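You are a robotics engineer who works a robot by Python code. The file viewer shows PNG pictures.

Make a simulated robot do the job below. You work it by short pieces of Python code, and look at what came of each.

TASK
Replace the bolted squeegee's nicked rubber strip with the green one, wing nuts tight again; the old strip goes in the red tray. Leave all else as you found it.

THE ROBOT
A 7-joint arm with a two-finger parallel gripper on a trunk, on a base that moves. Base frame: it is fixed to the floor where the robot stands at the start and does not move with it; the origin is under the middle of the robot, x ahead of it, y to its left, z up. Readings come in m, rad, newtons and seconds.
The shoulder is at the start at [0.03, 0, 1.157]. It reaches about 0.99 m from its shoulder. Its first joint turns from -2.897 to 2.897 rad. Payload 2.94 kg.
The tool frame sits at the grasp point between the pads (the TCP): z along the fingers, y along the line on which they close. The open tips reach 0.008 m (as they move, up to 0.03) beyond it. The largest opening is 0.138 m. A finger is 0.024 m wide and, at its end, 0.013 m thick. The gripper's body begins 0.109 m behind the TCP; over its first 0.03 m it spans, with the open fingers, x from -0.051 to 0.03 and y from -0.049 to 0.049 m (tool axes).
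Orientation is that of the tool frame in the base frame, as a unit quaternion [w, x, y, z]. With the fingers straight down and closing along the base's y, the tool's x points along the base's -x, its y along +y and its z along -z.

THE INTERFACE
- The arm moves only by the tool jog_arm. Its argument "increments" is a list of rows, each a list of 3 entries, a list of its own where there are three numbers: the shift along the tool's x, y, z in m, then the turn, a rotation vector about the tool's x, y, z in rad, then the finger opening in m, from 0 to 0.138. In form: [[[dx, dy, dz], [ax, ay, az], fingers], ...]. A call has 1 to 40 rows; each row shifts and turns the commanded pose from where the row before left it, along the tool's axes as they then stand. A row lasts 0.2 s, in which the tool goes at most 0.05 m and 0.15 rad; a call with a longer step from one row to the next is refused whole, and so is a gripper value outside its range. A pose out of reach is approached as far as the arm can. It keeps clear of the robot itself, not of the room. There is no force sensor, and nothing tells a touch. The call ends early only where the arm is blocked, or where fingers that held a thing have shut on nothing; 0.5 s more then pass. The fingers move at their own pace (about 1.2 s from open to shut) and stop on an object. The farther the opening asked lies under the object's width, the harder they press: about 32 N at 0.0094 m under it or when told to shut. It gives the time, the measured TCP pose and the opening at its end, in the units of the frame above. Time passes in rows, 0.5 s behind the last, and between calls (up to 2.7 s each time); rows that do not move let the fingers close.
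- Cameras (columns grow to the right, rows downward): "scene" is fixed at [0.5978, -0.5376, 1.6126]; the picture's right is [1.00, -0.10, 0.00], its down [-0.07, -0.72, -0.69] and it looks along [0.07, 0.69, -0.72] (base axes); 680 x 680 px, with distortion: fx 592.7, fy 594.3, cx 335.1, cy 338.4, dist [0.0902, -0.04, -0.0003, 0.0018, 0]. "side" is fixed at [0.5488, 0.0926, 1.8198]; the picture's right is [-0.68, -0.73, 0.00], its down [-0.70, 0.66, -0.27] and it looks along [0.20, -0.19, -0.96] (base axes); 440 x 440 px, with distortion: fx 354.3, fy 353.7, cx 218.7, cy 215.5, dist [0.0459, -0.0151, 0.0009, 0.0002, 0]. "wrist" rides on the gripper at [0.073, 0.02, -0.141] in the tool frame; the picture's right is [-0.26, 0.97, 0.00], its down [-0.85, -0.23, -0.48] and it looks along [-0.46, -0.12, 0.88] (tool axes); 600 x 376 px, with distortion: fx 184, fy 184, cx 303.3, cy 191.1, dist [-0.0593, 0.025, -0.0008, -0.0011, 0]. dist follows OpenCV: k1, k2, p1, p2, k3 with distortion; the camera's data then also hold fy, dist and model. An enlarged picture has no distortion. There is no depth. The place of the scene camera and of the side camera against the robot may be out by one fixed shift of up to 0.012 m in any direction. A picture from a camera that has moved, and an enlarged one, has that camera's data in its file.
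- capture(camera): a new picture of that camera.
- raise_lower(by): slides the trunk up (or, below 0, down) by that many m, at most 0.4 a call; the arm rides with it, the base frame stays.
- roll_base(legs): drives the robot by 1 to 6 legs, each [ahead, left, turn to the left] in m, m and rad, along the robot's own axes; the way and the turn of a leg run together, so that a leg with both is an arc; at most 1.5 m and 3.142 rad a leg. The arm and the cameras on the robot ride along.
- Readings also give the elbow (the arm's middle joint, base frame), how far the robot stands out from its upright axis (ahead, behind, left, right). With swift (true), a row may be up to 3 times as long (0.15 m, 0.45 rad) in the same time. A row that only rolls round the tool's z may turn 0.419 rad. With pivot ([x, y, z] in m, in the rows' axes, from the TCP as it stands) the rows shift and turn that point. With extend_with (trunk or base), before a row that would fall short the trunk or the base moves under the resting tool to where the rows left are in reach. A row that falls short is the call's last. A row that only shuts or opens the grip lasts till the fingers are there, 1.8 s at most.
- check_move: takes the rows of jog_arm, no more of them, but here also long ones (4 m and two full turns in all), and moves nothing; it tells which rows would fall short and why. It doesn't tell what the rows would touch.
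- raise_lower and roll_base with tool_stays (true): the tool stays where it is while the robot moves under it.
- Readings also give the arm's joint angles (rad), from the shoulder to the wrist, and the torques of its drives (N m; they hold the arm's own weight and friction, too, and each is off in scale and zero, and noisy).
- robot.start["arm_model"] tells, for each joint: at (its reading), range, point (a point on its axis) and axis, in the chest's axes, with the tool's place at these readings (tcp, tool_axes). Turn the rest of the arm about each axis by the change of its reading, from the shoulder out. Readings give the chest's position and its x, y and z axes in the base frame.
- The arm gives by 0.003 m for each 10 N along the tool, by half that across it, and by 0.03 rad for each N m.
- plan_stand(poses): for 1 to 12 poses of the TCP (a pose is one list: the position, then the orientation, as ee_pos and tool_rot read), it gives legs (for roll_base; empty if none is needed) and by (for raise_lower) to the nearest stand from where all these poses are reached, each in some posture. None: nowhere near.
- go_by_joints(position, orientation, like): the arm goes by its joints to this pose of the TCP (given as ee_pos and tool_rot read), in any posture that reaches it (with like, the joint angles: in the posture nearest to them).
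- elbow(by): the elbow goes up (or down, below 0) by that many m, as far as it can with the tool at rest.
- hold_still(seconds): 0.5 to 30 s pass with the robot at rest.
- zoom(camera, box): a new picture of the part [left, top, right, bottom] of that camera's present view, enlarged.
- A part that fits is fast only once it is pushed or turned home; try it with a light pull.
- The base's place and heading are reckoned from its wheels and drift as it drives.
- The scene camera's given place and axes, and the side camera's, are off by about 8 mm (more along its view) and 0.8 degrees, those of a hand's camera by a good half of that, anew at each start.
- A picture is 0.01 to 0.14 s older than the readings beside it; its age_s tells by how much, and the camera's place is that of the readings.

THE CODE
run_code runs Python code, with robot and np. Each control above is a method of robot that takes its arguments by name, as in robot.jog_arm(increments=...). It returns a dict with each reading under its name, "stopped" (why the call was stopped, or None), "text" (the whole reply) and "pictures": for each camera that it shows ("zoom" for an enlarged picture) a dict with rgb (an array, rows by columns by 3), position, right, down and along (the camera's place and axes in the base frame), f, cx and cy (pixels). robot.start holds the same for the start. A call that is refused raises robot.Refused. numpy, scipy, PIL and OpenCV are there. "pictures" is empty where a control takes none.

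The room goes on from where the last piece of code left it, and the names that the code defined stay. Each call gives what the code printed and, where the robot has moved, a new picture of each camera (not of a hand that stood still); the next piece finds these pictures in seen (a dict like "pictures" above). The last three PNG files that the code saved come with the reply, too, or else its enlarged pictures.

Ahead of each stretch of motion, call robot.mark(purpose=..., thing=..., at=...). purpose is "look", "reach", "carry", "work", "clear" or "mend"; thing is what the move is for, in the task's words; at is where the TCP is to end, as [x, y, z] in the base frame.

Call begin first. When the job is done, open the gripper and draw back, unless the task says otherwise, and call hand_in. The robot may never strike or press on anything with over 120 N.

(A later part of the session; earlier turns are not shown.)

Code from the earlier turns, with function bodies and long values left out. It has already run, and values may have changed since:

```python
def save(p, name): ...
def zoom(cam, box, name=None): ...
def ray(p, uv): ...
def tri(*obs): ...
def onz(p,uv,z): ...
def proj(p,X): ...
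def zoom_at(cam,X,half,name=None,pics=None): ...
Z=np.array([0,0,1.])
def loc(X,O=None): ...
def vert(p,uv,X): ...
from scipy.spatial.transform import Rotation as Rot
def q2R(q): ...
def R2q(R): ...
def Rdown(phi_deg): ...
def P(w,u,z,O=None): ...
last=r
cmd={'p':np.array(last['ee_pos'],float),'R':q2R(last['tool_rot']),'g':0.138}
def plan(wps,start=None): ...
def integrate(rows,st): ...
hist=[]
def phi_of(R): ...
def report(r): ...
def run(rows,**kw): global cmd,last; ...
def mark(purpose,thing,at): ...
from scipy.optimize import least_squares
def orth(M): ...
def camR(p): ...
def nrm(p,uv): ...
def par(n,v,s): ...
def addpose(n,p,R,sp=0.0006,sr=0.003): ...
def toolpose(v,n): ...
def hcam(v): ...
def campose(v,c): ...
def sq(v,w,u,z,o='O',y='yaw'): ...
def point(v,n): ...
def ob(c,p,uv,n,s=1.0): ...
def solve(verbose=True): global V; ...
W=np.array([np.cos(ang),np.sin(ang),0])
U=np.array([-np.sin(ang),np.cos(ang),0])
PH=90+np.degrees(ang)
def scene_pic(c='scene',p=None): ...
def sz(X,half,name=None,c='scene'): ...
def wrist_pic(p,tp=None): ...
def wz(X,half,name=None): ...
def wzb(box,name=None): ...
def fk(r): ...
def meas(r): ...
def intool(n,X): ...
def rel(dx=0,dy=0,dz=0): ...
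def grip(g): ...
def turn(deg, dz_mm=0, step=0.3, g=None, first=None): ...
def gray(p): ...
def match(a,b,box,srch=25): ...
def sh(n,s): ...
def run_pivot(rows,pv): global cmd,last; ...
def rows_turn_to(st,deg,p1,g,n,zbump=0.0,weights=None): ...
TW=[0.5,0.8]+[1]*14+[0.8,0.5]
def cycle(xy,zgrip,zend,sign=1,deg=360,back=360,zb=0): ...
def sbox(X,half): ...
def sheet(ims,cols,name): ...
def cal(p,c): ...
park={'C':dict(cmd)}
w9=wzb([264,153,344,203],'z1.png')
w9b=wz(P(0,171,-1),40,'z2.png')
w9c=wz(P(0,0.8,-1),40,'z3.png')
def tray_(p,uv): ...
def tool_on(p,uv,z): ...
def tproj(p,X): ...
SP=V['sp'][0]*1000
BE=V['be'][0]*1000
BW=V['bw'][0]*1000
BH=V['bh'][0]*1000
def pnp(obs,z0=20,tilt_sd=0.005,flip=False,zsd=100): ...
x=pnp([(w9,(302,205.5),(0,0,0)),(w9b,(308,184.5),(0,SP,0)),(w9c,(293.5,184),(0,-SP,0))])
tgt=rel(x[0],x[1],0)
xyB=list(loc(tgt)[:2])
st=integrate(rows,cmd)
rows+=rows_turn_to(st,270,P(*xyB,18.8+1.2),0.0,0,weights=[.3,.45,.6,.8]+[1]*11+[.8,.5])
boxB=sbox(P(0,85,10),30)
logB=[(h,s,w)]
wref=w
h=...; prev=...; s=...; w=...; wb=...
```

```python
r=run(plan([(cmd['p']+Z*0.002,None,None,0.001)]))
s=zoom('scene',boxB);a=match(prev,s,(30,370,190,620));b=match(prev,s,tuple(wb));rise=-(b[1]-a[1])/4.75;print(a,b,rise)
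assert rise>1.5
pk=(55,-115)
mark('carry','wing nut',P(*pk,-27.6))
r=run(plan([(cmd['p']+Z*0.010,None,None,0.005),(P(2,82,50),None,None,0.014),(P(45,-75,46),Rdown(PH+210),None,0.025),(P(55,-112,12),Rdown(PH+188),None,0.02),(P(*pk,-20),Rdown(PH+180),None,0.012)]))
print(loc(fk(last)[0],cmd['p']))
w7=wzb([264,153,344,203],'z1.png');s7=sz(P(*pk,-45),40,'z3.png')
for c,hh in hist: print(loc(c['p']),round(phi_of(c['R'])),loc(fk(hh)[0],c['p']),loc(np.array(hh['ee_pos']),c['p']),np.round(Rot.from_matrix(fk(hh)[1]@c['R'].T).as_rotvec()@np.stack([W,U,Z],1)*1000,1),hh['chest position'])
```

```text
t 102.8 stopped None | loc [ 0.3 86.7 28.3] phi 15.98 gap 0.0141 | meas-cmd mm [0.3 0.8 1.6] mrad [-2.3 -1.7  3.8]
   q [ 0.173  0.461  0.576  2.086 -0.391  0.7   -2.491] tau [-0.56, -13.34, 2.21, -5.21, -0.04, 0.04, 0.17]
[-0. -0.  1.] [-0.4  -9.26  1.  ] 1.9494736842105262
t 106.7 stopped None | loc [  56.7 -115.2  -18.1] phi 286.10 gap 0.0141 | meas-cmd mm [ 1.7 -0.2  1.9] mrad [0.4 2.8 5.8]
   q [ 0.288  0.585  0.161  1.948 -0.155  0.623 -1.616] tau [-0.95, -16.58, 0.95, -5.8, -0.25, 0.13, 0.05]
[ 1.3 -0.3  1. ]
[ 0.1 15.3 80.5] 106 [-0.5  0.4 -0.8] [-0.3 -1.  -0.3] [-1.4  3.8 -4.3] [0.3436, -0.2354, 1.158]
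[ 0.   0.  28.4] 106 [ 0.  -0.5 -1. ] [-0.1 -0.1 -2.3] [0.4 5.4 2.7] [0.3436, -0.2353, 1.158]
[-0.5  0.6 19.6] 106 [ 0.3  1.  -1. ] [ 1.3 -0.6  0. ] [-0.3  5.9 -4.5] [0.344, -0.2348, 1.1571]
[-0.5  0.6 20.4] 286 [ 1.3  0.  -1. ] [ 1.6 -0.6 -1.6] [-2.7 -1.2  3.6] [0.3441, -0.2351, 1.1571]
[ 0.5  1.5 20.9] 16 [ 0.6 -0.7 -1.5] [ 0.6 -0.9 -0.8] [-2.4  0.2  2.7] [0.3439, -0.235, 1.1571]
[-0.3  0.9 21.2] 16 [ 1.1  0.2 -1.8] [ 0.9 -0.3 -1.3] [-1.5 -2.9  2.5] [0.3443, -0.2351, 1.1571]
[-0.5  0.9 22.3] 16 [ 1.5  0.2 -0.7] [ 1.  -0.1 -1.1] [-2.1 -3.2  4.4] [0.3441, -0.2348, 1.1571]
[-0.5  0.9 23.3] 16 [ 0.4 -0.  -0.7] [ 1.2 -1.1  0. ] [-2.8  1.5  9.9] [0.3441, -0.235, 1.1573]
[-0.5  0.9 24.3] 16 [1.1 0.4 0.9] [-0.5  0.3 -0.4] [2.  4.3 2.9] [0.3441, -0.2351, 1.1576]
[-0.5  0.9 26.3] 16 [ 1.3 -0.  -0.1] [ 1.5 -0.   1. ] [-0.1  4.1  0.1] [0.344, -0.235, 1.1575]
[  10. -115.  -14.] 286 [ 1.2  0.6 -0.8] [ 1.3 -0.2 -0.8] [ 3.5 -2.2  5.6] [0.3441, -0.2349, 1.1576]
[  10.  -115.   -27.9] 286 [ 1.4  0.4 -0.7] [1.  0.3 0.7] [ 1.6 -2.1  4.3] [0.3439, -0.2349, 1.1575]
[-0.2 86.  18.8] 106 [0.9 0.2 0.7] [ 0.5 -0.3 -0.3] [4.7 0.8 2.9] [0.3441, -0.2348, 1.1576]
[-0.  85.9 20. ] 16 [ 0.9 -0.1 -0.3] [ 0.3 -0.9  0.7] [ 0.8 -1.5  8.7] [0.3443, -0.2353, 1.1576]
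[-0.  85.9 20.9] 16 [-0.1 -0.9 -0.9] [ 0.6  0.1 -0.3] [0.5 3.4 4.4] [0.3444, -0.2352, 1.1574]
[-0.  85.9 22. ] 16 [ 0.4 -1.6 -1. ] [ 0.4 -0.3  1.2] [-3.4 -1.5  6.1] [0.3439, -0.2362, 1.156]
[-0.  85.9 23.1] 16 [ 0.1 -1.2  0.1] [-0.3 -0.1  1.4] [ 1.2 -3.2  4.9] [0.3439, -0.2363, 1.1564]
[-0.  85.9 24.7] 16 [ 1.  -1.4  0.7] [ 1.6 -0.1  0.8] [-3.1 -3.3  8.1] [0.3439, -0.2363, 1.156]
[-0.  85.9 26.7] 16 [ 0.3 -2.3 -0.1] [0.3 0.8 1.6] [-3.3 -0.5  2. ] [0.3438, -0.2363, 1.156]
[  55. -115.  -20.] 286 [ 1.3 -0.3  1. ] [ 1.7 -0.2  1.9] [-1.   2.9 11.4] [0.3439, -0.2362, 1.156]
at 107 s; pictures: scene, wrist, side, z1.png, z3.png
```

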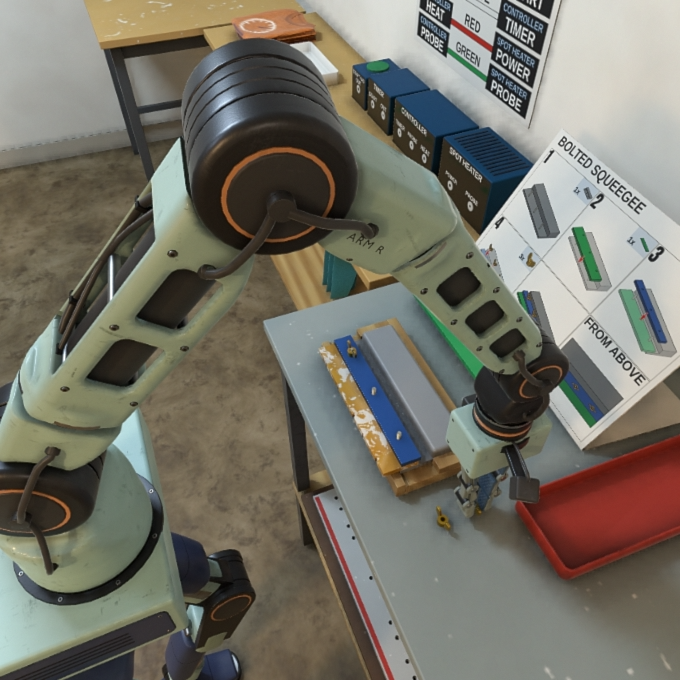

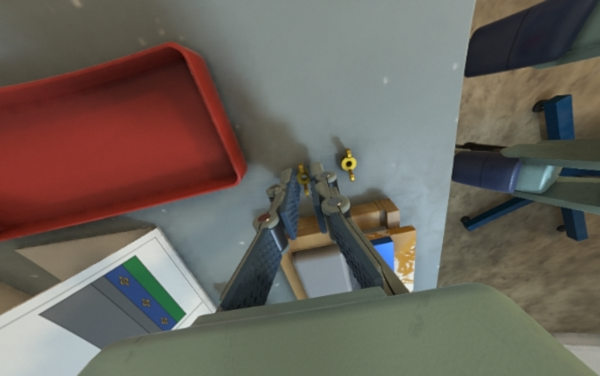

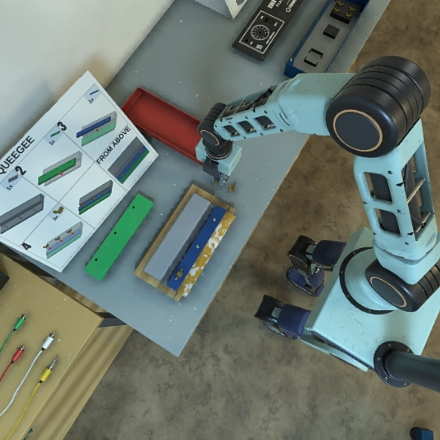

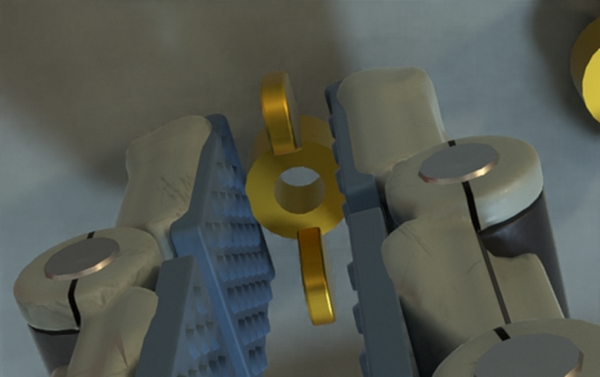

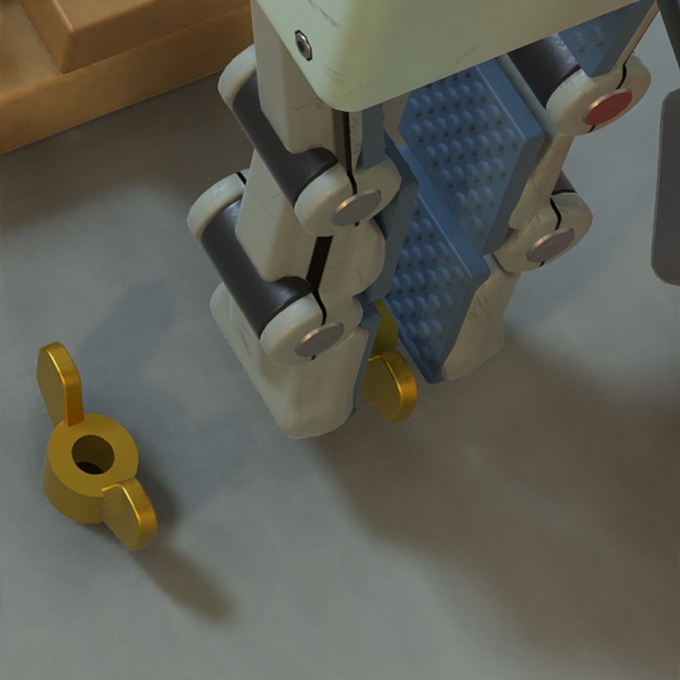

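```python
def resync(dw=0,du=0,dz=0,yaw=0,rw=0,ru=0):
    cmd['p']=cmd['p']+(dw*W+du*U+dz*Z)/1000;cmd['R']=Rot.from_rotvec((rw*W+ru*U+yaw*Z)/1000).as_matrix()@cmd['R']
resync(0.6,-0.3,1.1,5)
def quant(rows,st):
    # round rows to 0.1 mm / 0.001 rad with error diffusion
    out=[];ideal=dict(st);act=dict(st)
    for row in rows:
        ideal=integrate([row],ideal)
        if not np.any(row[0]) and not np.any(row[1]): q=[[0,0,0],[0,0,0],row[2]]
        else:
            d=np.round(act['R'].T@(ideal['p']-act['p']),4);a=np.round(Rot.from_matrix(act['R'].T@ideal['R']).as_rotvec(),3)
            if row[1][0]==0 and row[1][1]==0: a[:2]=0
            q=[[float(x) for x in d],[float(x) for x in a],row[2]]
        act=integrate([q],act);out.append(q)
    return out
def run(rows,**kw):
    global last,cmd
    rows=quant(rows,cmd)
    r=robot.jog_arm(increments=rows,**kw)
    cmd=integrate(rows,cmd); last=r; hist.append((dict(cmd),{k:v for k,v in r.items() if k!='pictures'}))
    report(r)
    if r['stopped']: print(r['text'])
    return r
def report(r):
    p=np.array(r['ee_pos']);R=q2R(r['tool_rot']);pf,Rf=fk(r);B=np.stack([W,U,Z],1)
    print('t',r['time'],r['stopped'],'cmd',loc(cmd['p']),'phi %.1f'%phi_of(cmd['R']),'gap',r['finger_gap'],'| err',loc(p,cmd['p']),loc(pf,cmd['p']),'mrad',np.round(Rot.from_matrix(R@cmd['R'].T).as_rotvec()@B*1000,1),np.round(Rot.from_matrix(Rf@cmd['R'].T).as_rotvec()@B*1000,1))
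    print('   q',np.round(r['joint angles'],2),'tau',r['joint torques'])
r=run(plan([(P(55.6,-115.3,-23),Rdown(PH+180),None,0.006),(P(55.6,-115.3,-26.7),None,None,0.002)])+grip(0.0)+grip(0.028))
park['B']=dict(cmd)
xyA=[0.8,171.0]
mark('reach','wing nut',P(*xyA,18.8))
rows=plan([(P(55.6,-115.3,0),None,None,0.014),(P(52,-100,47),Rdown(PH+155),None,0.03,0.148),(P(15,90,66),Rdown(PH+49),None,0.03,0.148),(P(*xyA,48),Rdown(PH),None,0.03,0.148),(P(*xyA,26),None,None,0.011),(P(*xyA,18.8),None,None,0.005)])
print(len(rows));r=run(rows)
w10=wzb([264,153,344,203],'z1.png');w10b=wzb([280,230,380,293],'z2.png');w10c=wzb([230,110,330,173],'z3.png')
```

```text
t 108.0 None cmd [  55.6 -115.3  -26.7] phi 285.8 gap 0.0282 | err [ 1.6 -0.6 -0.9] [ 0.7 -0.7 -1.4] mrad [1.6 1.2 1.4] [3.3 0.3 1.1]
   q [ 0.29  0.6   0.16  1.95 -0.15  0.6  -1.61] tau [-1.13, -15.94, 0.44, -4.75, -0.24, 0.08, 0.2]
28
t 114.0 None cmd [  0.8 171.   18.8] phi 105.7 gap 0.0282 | err [ 0.9  0.2 -0.2] [ 1.9 -0.3  0.8] mrad [-2.4  3.2 -1. ] [-1.1  2.2 -2.6]
   q [-0.8   0.52 -0.37  1.97  0.28  0.71  1.83] tau [-1.83, -15.2, -1.79, -5.34, -0.12, -0.06, 0.18]
at 114 s; pictures: scene, wrist, side, z1.png, z2.png, z3.png
```

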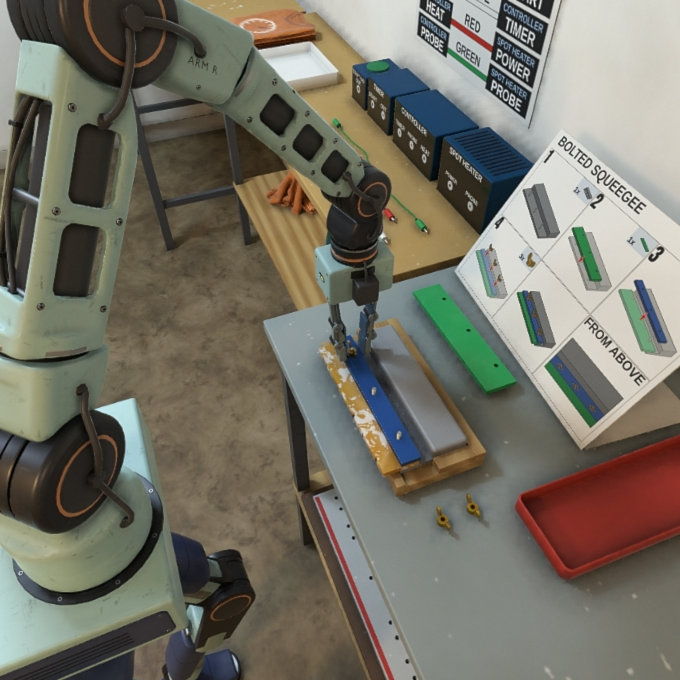

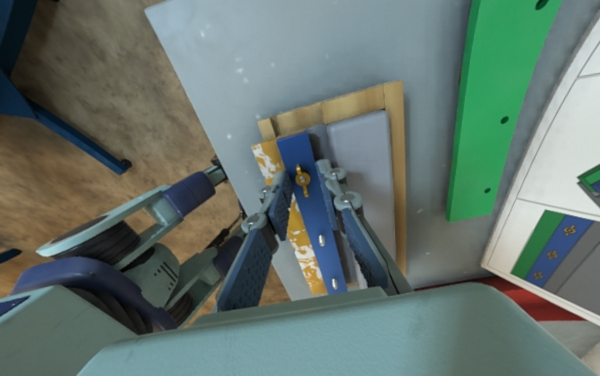

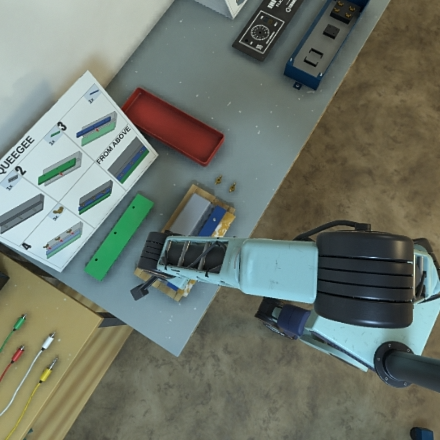

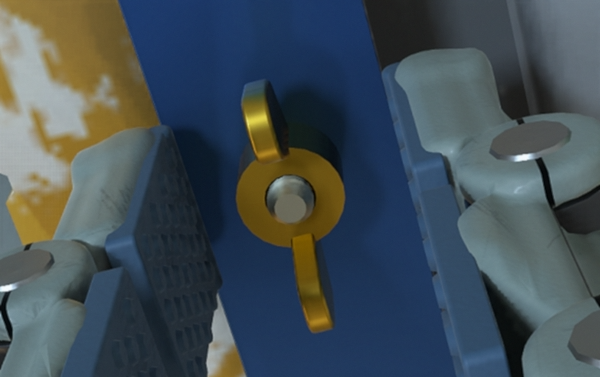

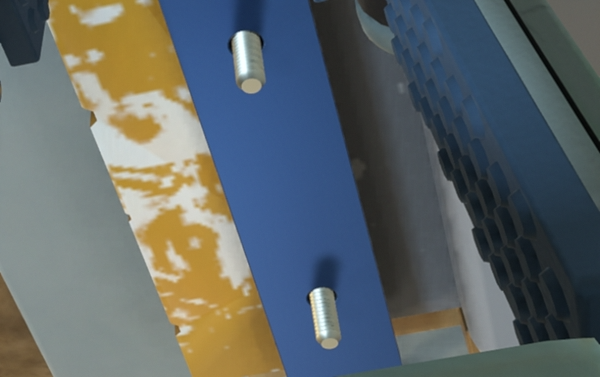

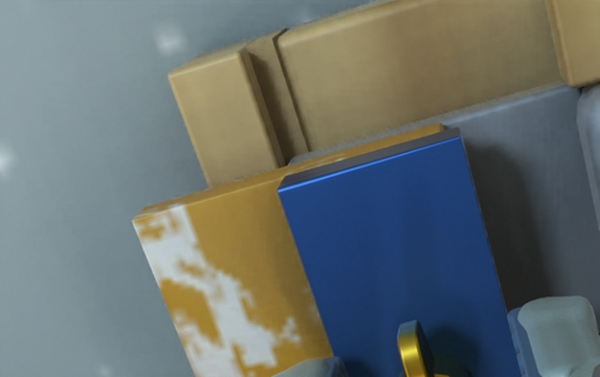

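```python
x=pnp([(w10,(290.5,208.5),(0,0,0)),(w10b,(251.5,86),(0,-SP,0)),(w10b,(330,343.5),(0,-2*SP,0)),(w10c,(278,191),(-BW,BE,-BH)),(w10c,(461.5,136.5),(BW,BE,-BH))])
tgt=rel(x[0],x[1],x[2]-19.8);l=loc(tgt);xyA=list(l[:2]);zA=l[2];print(xyA,zA)
assert np.hypot(x[0],x[1])<2.5 and abs(x[2]-19.8)<2
print(robot.check_move(increments=turn(290)+turn(-360,step=0.4))['text'])
mark('work','wing nut',tgt)
rows=plan([(tgt,None,0.02,0.005)])+grip(0.0);st=integrate(rows,cmd)
rows+=rows_turn_to(st,290,P(*xyA,zA+1.0),0.0,0,weights=[.3,.45,.6,.8]+[1]*11+[.8,.5])
r=run(rows);h=0.87
boxA=sbox(P(0,171,10),30)
s=zoom('scene',boxA,'z3.png');w=wzb([284,166,324,191],'z1.png');logA=[(h,s,w)]
print(robot.check_move(increments=turn(-360,step=0.4)+turn(355))['text'],last['elbow'])
```

```text
pnp t [-0.34 -1.28 20.72] rot mrad [-0.2  0.9  0.9] res [ 0.7  0.3  0.2  0.2 -0.1 -0.   0.4 -1.6 -1.3  1.2]
[np.float64(-0.4), np.float64(170.7)] 17.9
every row is in reach
t 118.5 None cmd [ -0.4 170.7  18.9] phi 35.7 gap 0.0133 | err [ 1.6  0.8 -0.7] [1.8 0.5 0.6] mrad [-3.9 -2.1  4.9] [-2.5 -0.9  3.6]
   q [ 0.15  0.64  0.82  1.97 -0.65  0.81 -2.46] tau [-0.58, -16.29, 6.15, -7.29, -0.23, -1.14, 0.09]
every row is in reach [0.6038, -0.1746, 1.4284]
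at 118 s; pictures: scene, wrist, side, z3.png, z1.png
```

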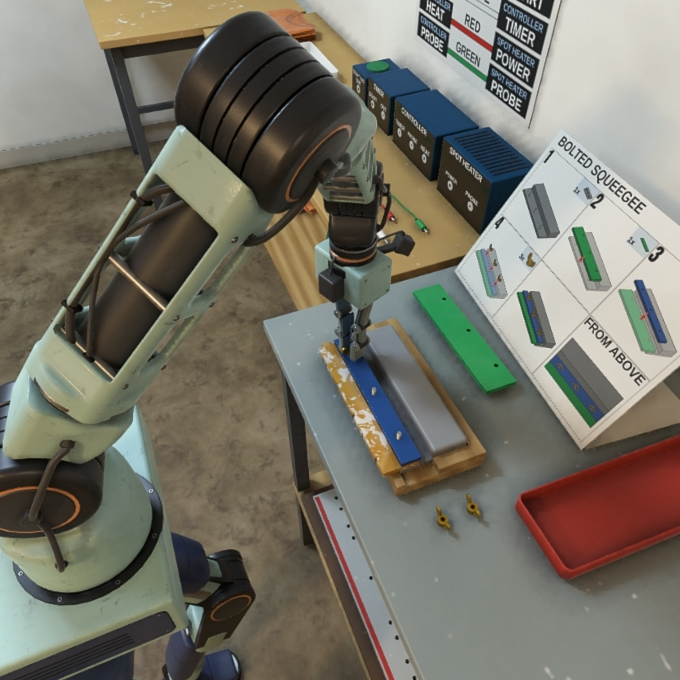

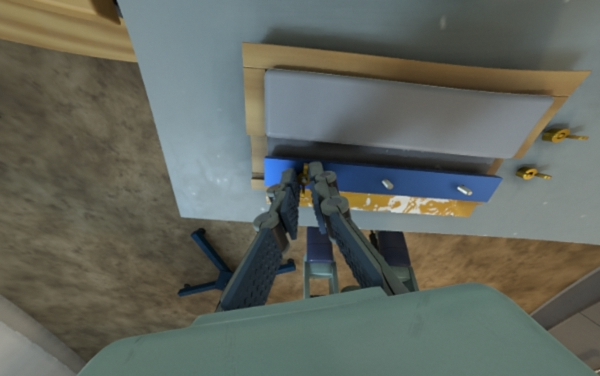

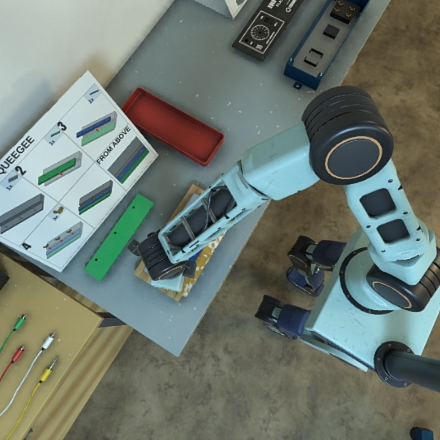

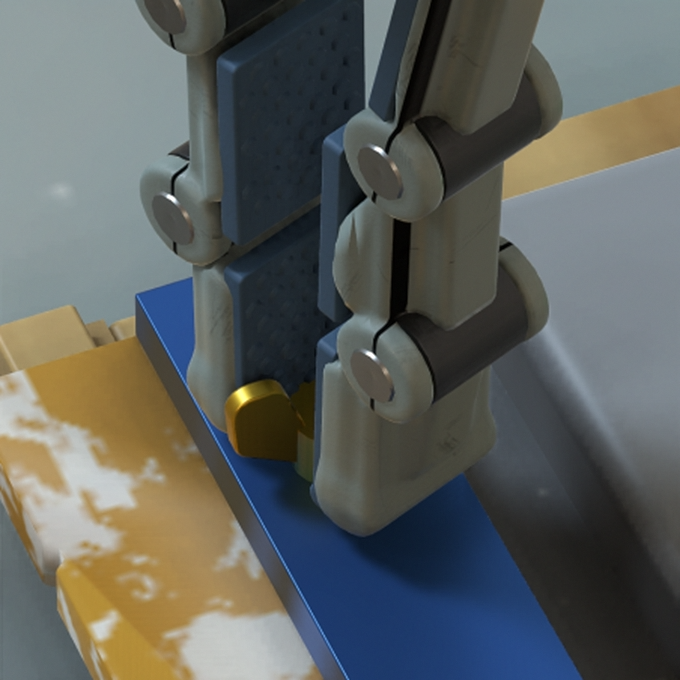

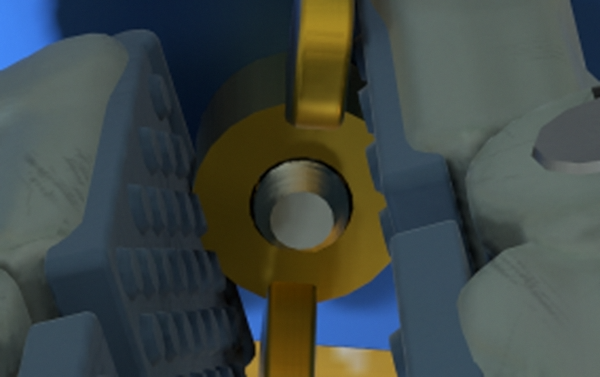

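```python
t=robot.check_move(increments=turn(-380,step=0.4))['text'];print(t)
b0=374 if t.startswith('every') else 362
prev=s;wb=np.array([218,372,285,464]);wref=w
for k in range(4):
    r=run(cycle(xyA,zA+h,zA+h+(1.6 if k<3 else 2.2),back=b0 if k==0 else 360,zb=max(0,3-h)));h+=1.08
    s=zoom('scene',boxA,'z3.png');w=wzb([284,166,324,191]);logA.append((h,s,w))
    a=match(prev,s,(30,390,190,620));b=match(prev,s,tuple(wb));rise=-(b[1]-a[1])/4.85
    print('h',h,'strip',a,'wing',b,'rise %.2f'%rise)
    wb=wb+np.round([b[0],b[1],b[0],b[1]]).astype(int);prev=s
    if r['stopped'] or abs(rise-1.08)>0.4 or abs(r['finger_gap']-0.014)>0.001: break
sheet([x[2]['rgb'][:,150:450] for x in logA],3,'z1.png')
```

```text
every row is in reach
t 127.8 None cmd [ -0.4 170.7  20.4] phi 21.7 gap 0.0139 | err [ 1.5  0.2 -0.3] [ 0.1  0.7 -0.4] mrad [0.  0.  0.9] [1.4 0.4 1.3]
   q [ 0.01  0.56  0.63  1.98 -0.48  0.75 -2.35] tau [-0.09, -15.63, 3.45, -6.34, -0.11, -0.06, 0.06]
h 1.9500000000000002 strip [-0.03  0.05  1.  ] wing [-1.46 -7.18  0.97] rise 1.49
at 128 s; pictures: scene, wrist, side, z3.png, z1.png
```

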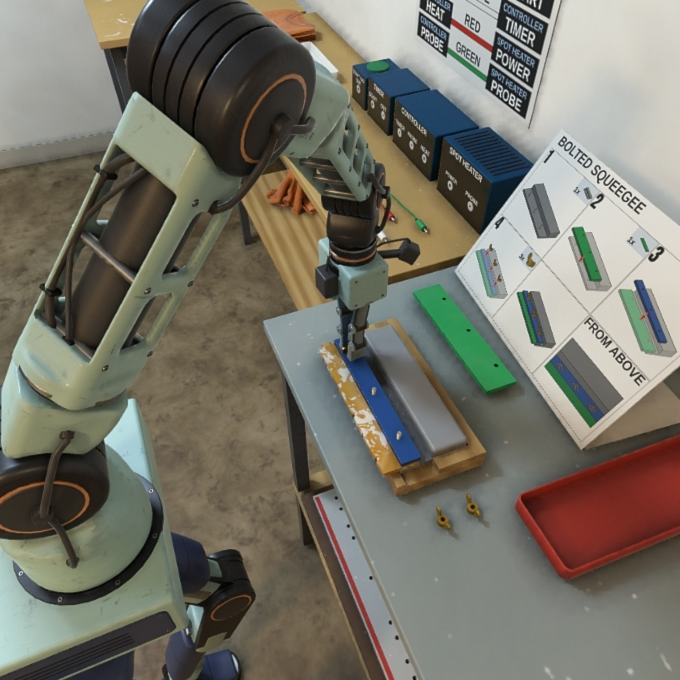

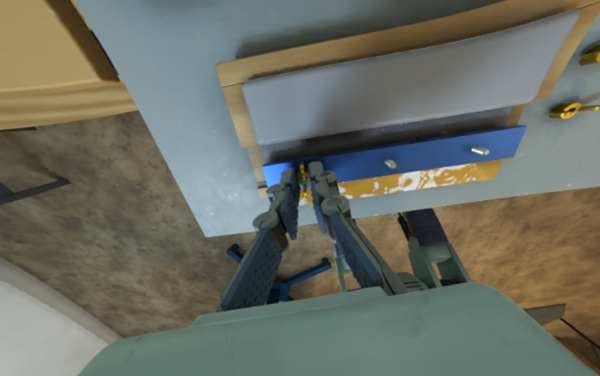

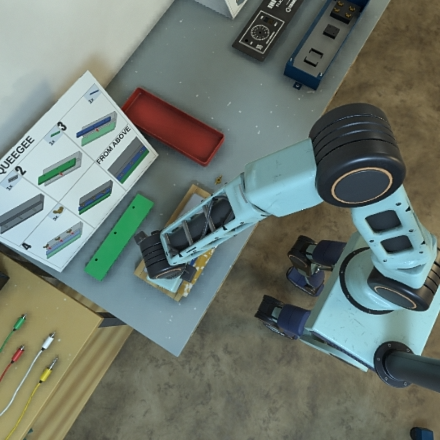

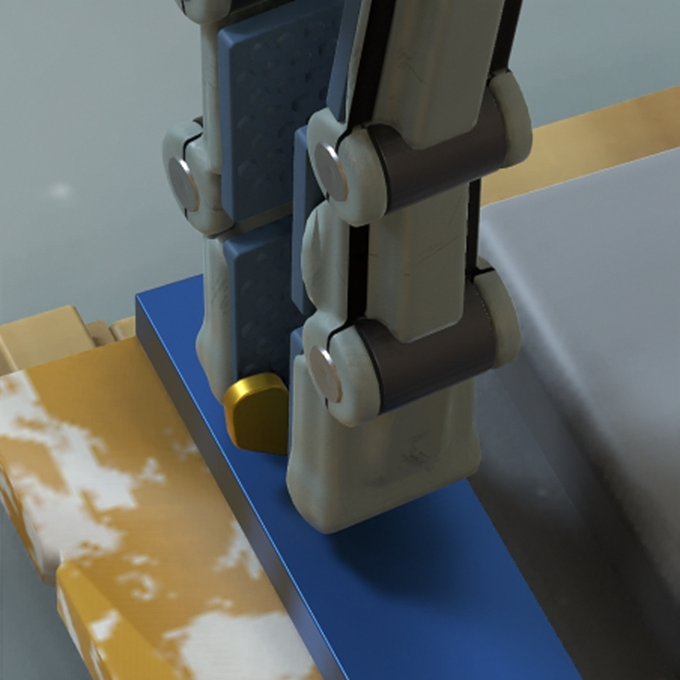

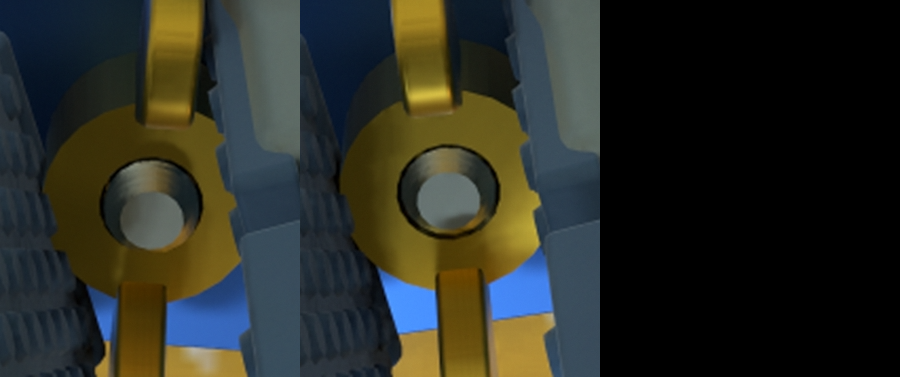

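```python
for k in range(1,4):
    r=run(cycle(xyA,zA+h,zA+h+(1.6 if k<3 else 2.2),zb=max(0,3-h)));h+=1.08
    s=zoom('scene',boxA,'z3.png');w=wzb([284,166,324,191]);logA.append((h,s,w))
    a=match(prev,s,(30,390,190,620));b=match(prev,s,tuple(wb));rise=-(b[1]-a[1])/4.85
    print('h',h,'strip',a,'wing',b,'rise %.2f'%rise)
    wb=wb+np.round([b[0],b[1],b[0],b[1]]).astype(int);prev=s
    if r['stopped'] or abs(rise-1.08)>0.45 or abs(r['finger_gap']-0.014)>0.001: break
sheet([x[2]['rgb'][:,150:450] for x in logA],3,'z1.png')
```

```text
t 136.6 None cmd [ -0.4 170.7  21.5] phi 21.7 gap 0.013 | err [ 2.5  0.2 -0.7] [ 2.4 -0.1 -0. ] mrad [-0.2 -2.   4.8] [-2.3 -2.5  4.7]
   q [-0.03  0.55  0.57  1.97 -0.44  0.74 -2.39] tau [-1.05, -16.26, 3.86, -6.03, 0.13, -0.26, 0.09]
h 3.0300000000000002 strip [-0.24 -0.13  1.  ] wing [ -5.42 -20.07   0.87] rise 4.11
at 137 s; pictures: scene, wrist, side, z3.png, z1.png
```

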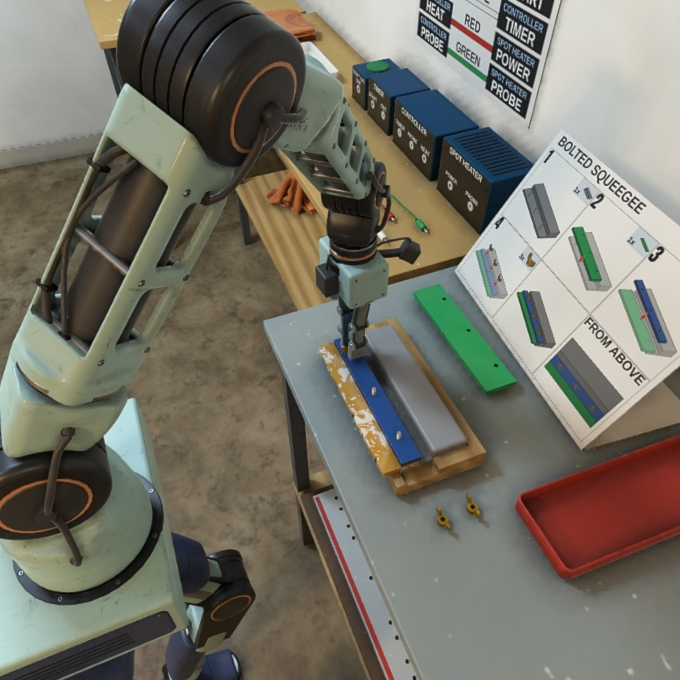

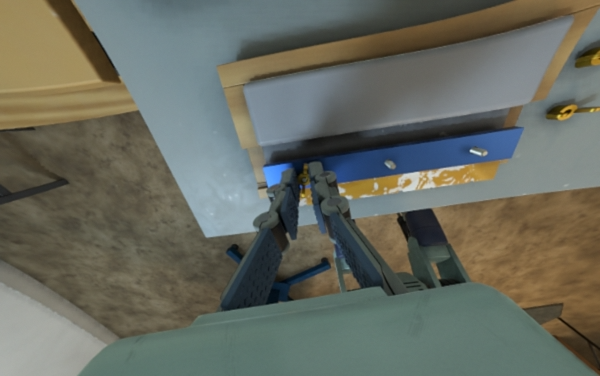

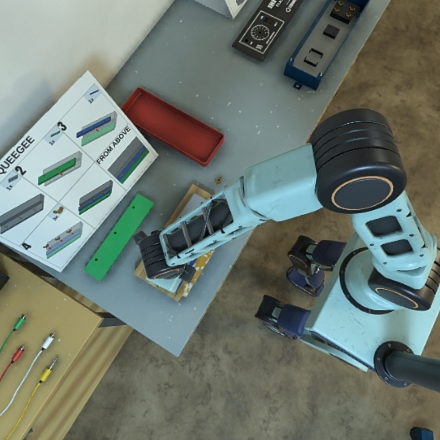

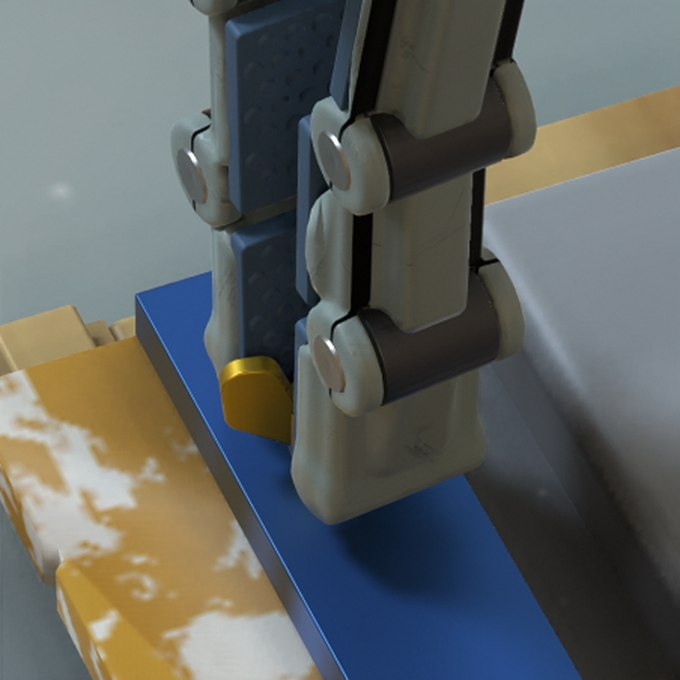

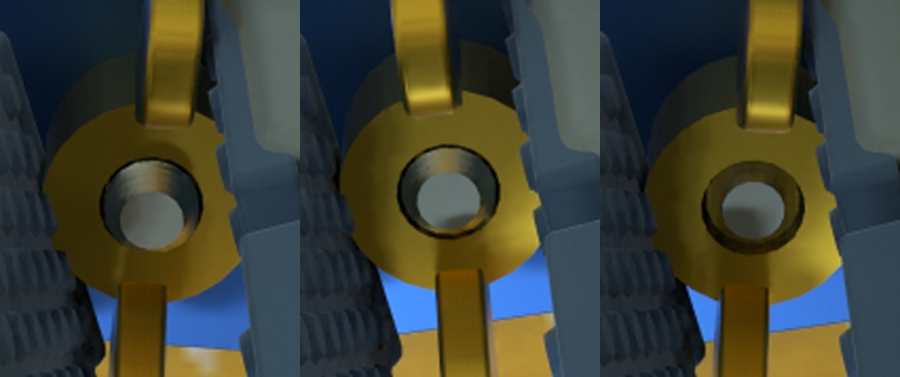

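```python
def cycle(xy,zgrip,zend,sign=1,deg=360,back=360,zb=0,tw=None):
    rows=grip(0.042);st=integrate(rows,cmd)
    a=rows_turn_to(st,-sign*back,P(xy[0],xy[1],zgrip),0.042,int(np.ceil(np.radians(back)/0.41)),zb);rows+=a+grip(0.0)+grip(0.0);st=integrate(rows,cmd)
    rows+=rows_turn_to(st,sign*deg,P(xy[0],xy[1],zend),0.0,0,weights=tw or TW)
    return rows
t=robot.check_move(increments=turn(-378,step=0.4))['text'];print(t)
b0=372 if t.startswith('every') else 362
xyA=[-1.0,170.7]
for k in range(2,4):
    r=run(cycle(xyA,zA+h,zA+h+(1.6 if k<3 else 2.2),back=b0 if k==2 else 368,deg=372 if k==2 else 368));h+=1.1
    s=zoom('scene',boxA,'z3.png');w=wzb([284,166,324,191]);logA.append((h,s,w))
    if r['stopped'] or abs(r['finger_gap']-0.014)>0.0012: break
sheet([x[2]['rgb'][:,150:450] for x in logA],3,'z1.png')
```

```text
every row is in reach
t 145.6 None cmd [ -1.  170.7  22.5] phi 21.7 gap 0.013 | err [ 1.6  0.5 -1. ] [ 2.4 -0.6 -0.4] mrad [ 3.5 -6.3  7.1] [ 2.4 -5.3  4.4]
   q [-0.17  0.51  0.4   1.98 -0.3   0.71 -2.51] tau [-2.08, -15.74, 3.51, -5.83, 0.51, -0.01, 0.09]
t 154.7 None cmd [ -1.  170.7  24.2] phi 21.7 gap 0.013 | err [ 1.5 -0.3  0.9] [ 1.4  0.4 -0.2] mrad [-2.2 -1.8  7.1] [-1.5 -1.2  5.3]
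   q [-0.16  0.51  0.41  1.97 -0.3   0.72 -2.5 ] tau [-1.21, -15.41, 1.84, -5.36, 0.09, 0.0, 0.17]
at 155 s; pictures: scene, wrist, side, z3.png, z1.png
```

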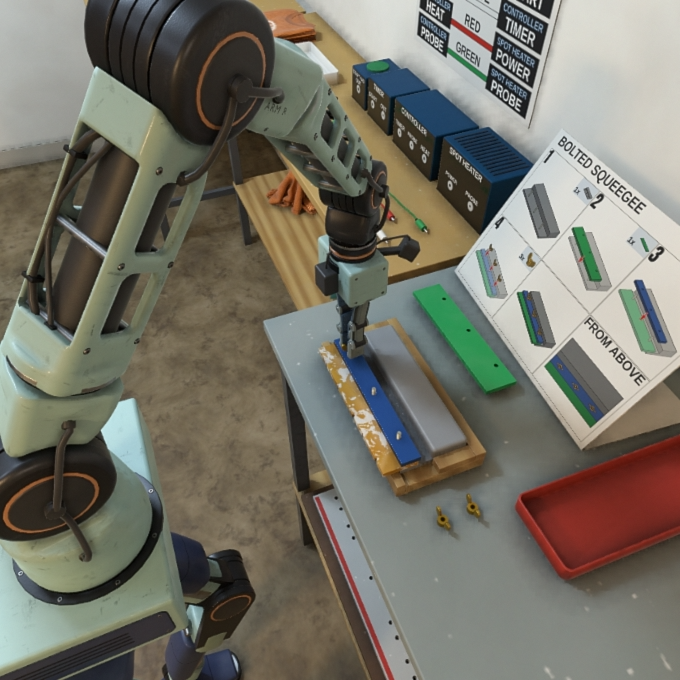

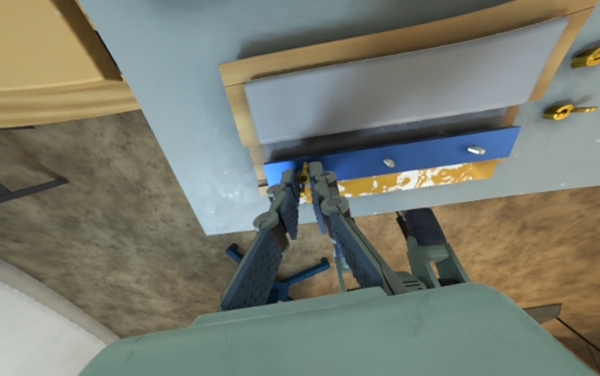

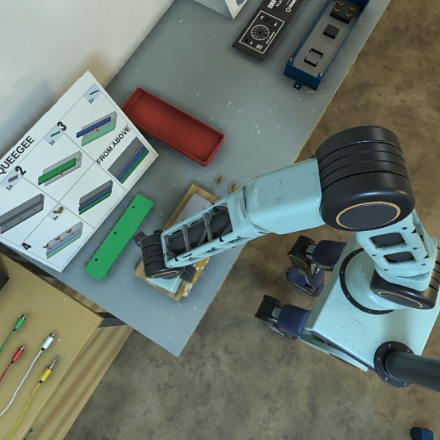

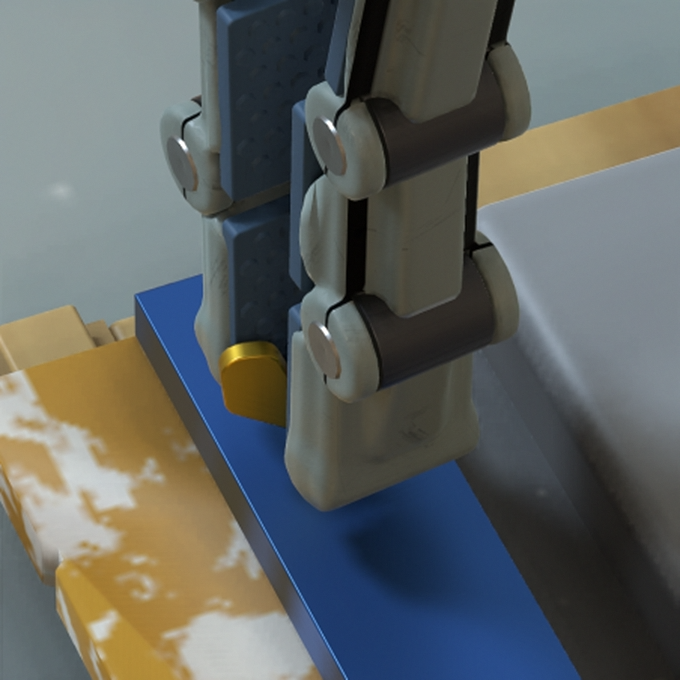

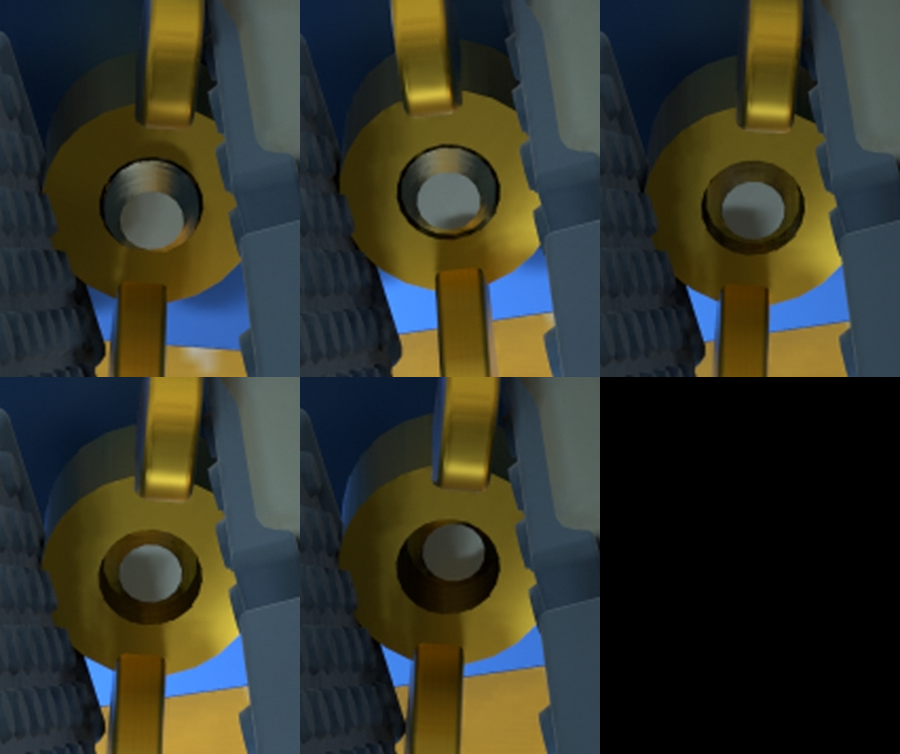

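```python
prev=s;wb=(213,334,280,425)
r=run(plan([(cmd['p']+Z*0.002,None,None,0.001)]))
s=zoom('scene',boxA);a=match(prev,s,(30,390,190,620));b=match(prev,s,tuple(wb));rise=-(b[1]-a[1])/4.85;print(a,b,rise)
assert rise>1.5
resync(1.2,0,0,3)
pk=(-35,-115)
mark('carry','wing nut',P(*pk,-27.6))
r=run(plan([(cmd['p']+Z*0.010,None,None,0.005),(P(-2,165,50),None,None,0.014),(P(-32,-75,46),Rdown(PH+222),None,0.035),(P(-35,-112,12),Rdown(PH+209),None,0.02),(P(*pk,-20),Rdown(PH+205),None,0.012)]))
w7=wzb([264,153,344,203],'z1.png');s7=sz(P(*pk,-45),40,'z3.png')
```

```text
t 155.6 None cmd [ -1.  170.7  26.2] phi 21.7 gap 0.013 | err [ 2.1 -0.2  0.2] [ 1.7 -0.2  0.5] mrad [-0.2 -2.   2.8] [-2.  -0.9  2.8]
   q [-0.16  0.5   0.42  1.97 -0.3   0.73 -2.5 ] tau [-1.09, -15.22, 2.01, -5.53, -0.13, 0.0, 0.19]
[ 0.02 -0.03  1.  ] [  4.07 -11.62   0.99] 2.3896907216494845
t 159.4 None cmd [ -35. -115.  -20.] phi 310.7 gap 0.013 | err [ 0.9 -0.8  0.7] [ 0.8 -0.1  0.8] mrad [ 4.3 -1.1 -0.6] [ 3.7 -2.6 -0.4]
   q [ 0.26  0.43  0.06  2.26 -0.04  0.46 -2.17] tau [-0.94, -12.82, 0.04, -4.02, -0.14, -0.04, 0.15]
at 159 s; pictures: scene, wrist, side, z1.png, z3.png
```

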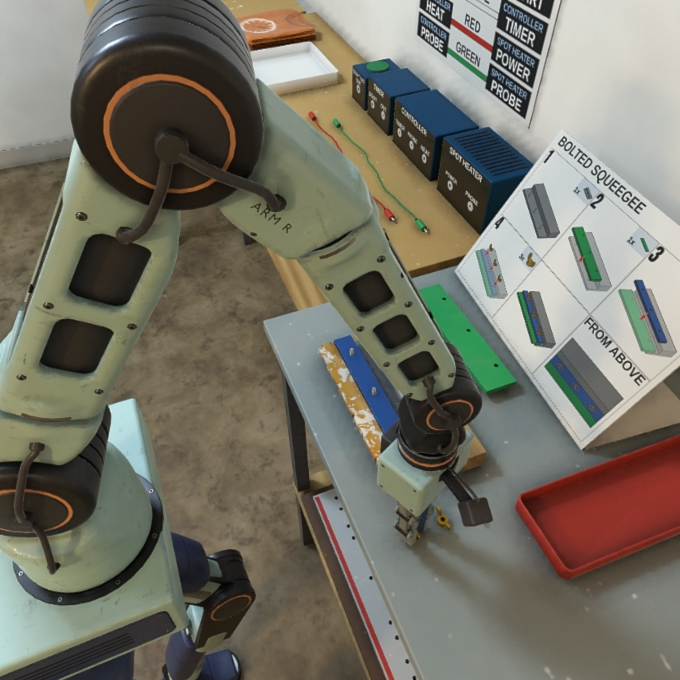

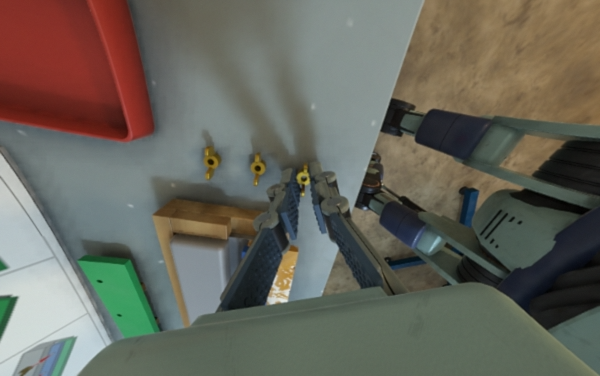

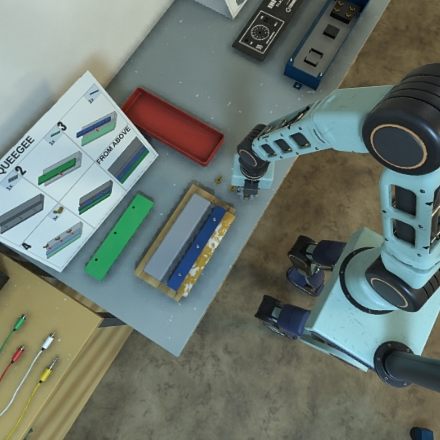

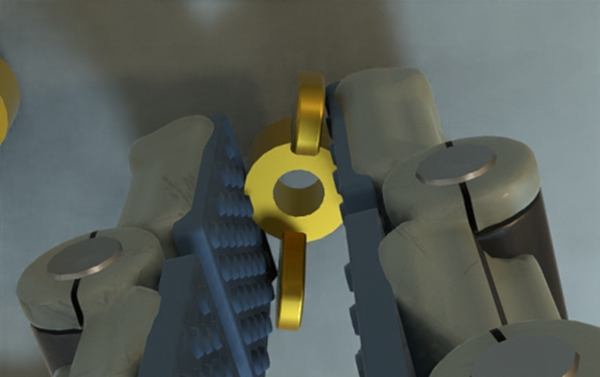

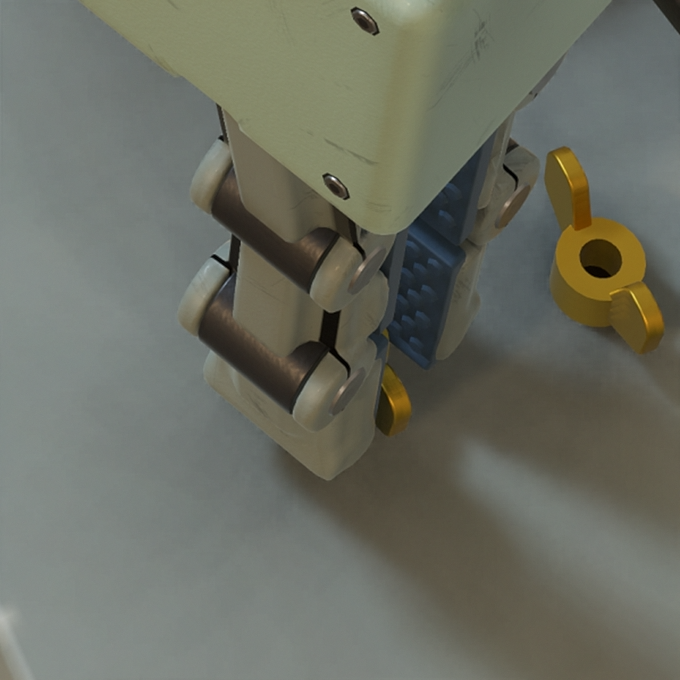

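```python
resync(0.6,-0.2,0.5)
r=run(plan([(P(-34.4,-115.2,-23.5),None,None,0.006),(P(-34.4,-115.2,-27.6),None,None,0.0021)])+grip(0.0)+grip(0.028))
park['A']=dict(cmd)
xyB=[0.3,85.8]
mark('reach','clamp bar',P(*xyB,8))
rows=plan([(P(-34.4,-115.2,0),None,None,0.014),(P(-32,-100,47),Rdown(PH+175),0.038,0.03,0.148),(P(-10,30,62),Rdown(PH+49),None,0.03,0.148),(P(*xyB,48),Rdown(PH),None,0.03,0.148),(P(*xyB,22),None,None,0.009)])
print(len(rows));r=run(rows)
BX={'A':[235,57,315,107],'B':[264,153,344,203],'C':[283,218,363,268]}
def three(names=('z1.png','z2.png','z3.png')): return {k:wzb(BX[k],n) for k,n in zip('ABC',names)}
t11=three()
```

```text
t 160.7 None cmd [ -34.4 -115.2  -27.6] phi 310.7 gap 0.0279 | err [-0.9  0.7 -0.2] [-1.9  0.8 -1.5] mrad [ 4.3 -1.1 -0.6] [ 4.5 -1.7 -0.8]
   q [ 0.26  0.45  0.06  2.26 -0.05  0.43 -2.17] tau [-1.03, -13.22, 0.11, -3.87, -0.14, 0.0, 0.2]
30
t 167.2 None cmd [ 0.3 85.8 22. ] phi 105.7 gap 0.0384 | err [0.4 1.1 0.6] [-0.6  0.4 -0.6] mrad [ 0.4  2.8 -1. ] [ 0.4  0.  -1.9]
   q [-0.74  0.46 -0.49  2.09  0.34  0.68  1.58] tau [-0.75, -13.4, -1.44, -5.2, 0.1, -0.09, 0.1]
at 167 s; pictures: scene, wrist, side, z1.png, z2.png, z3.png
```

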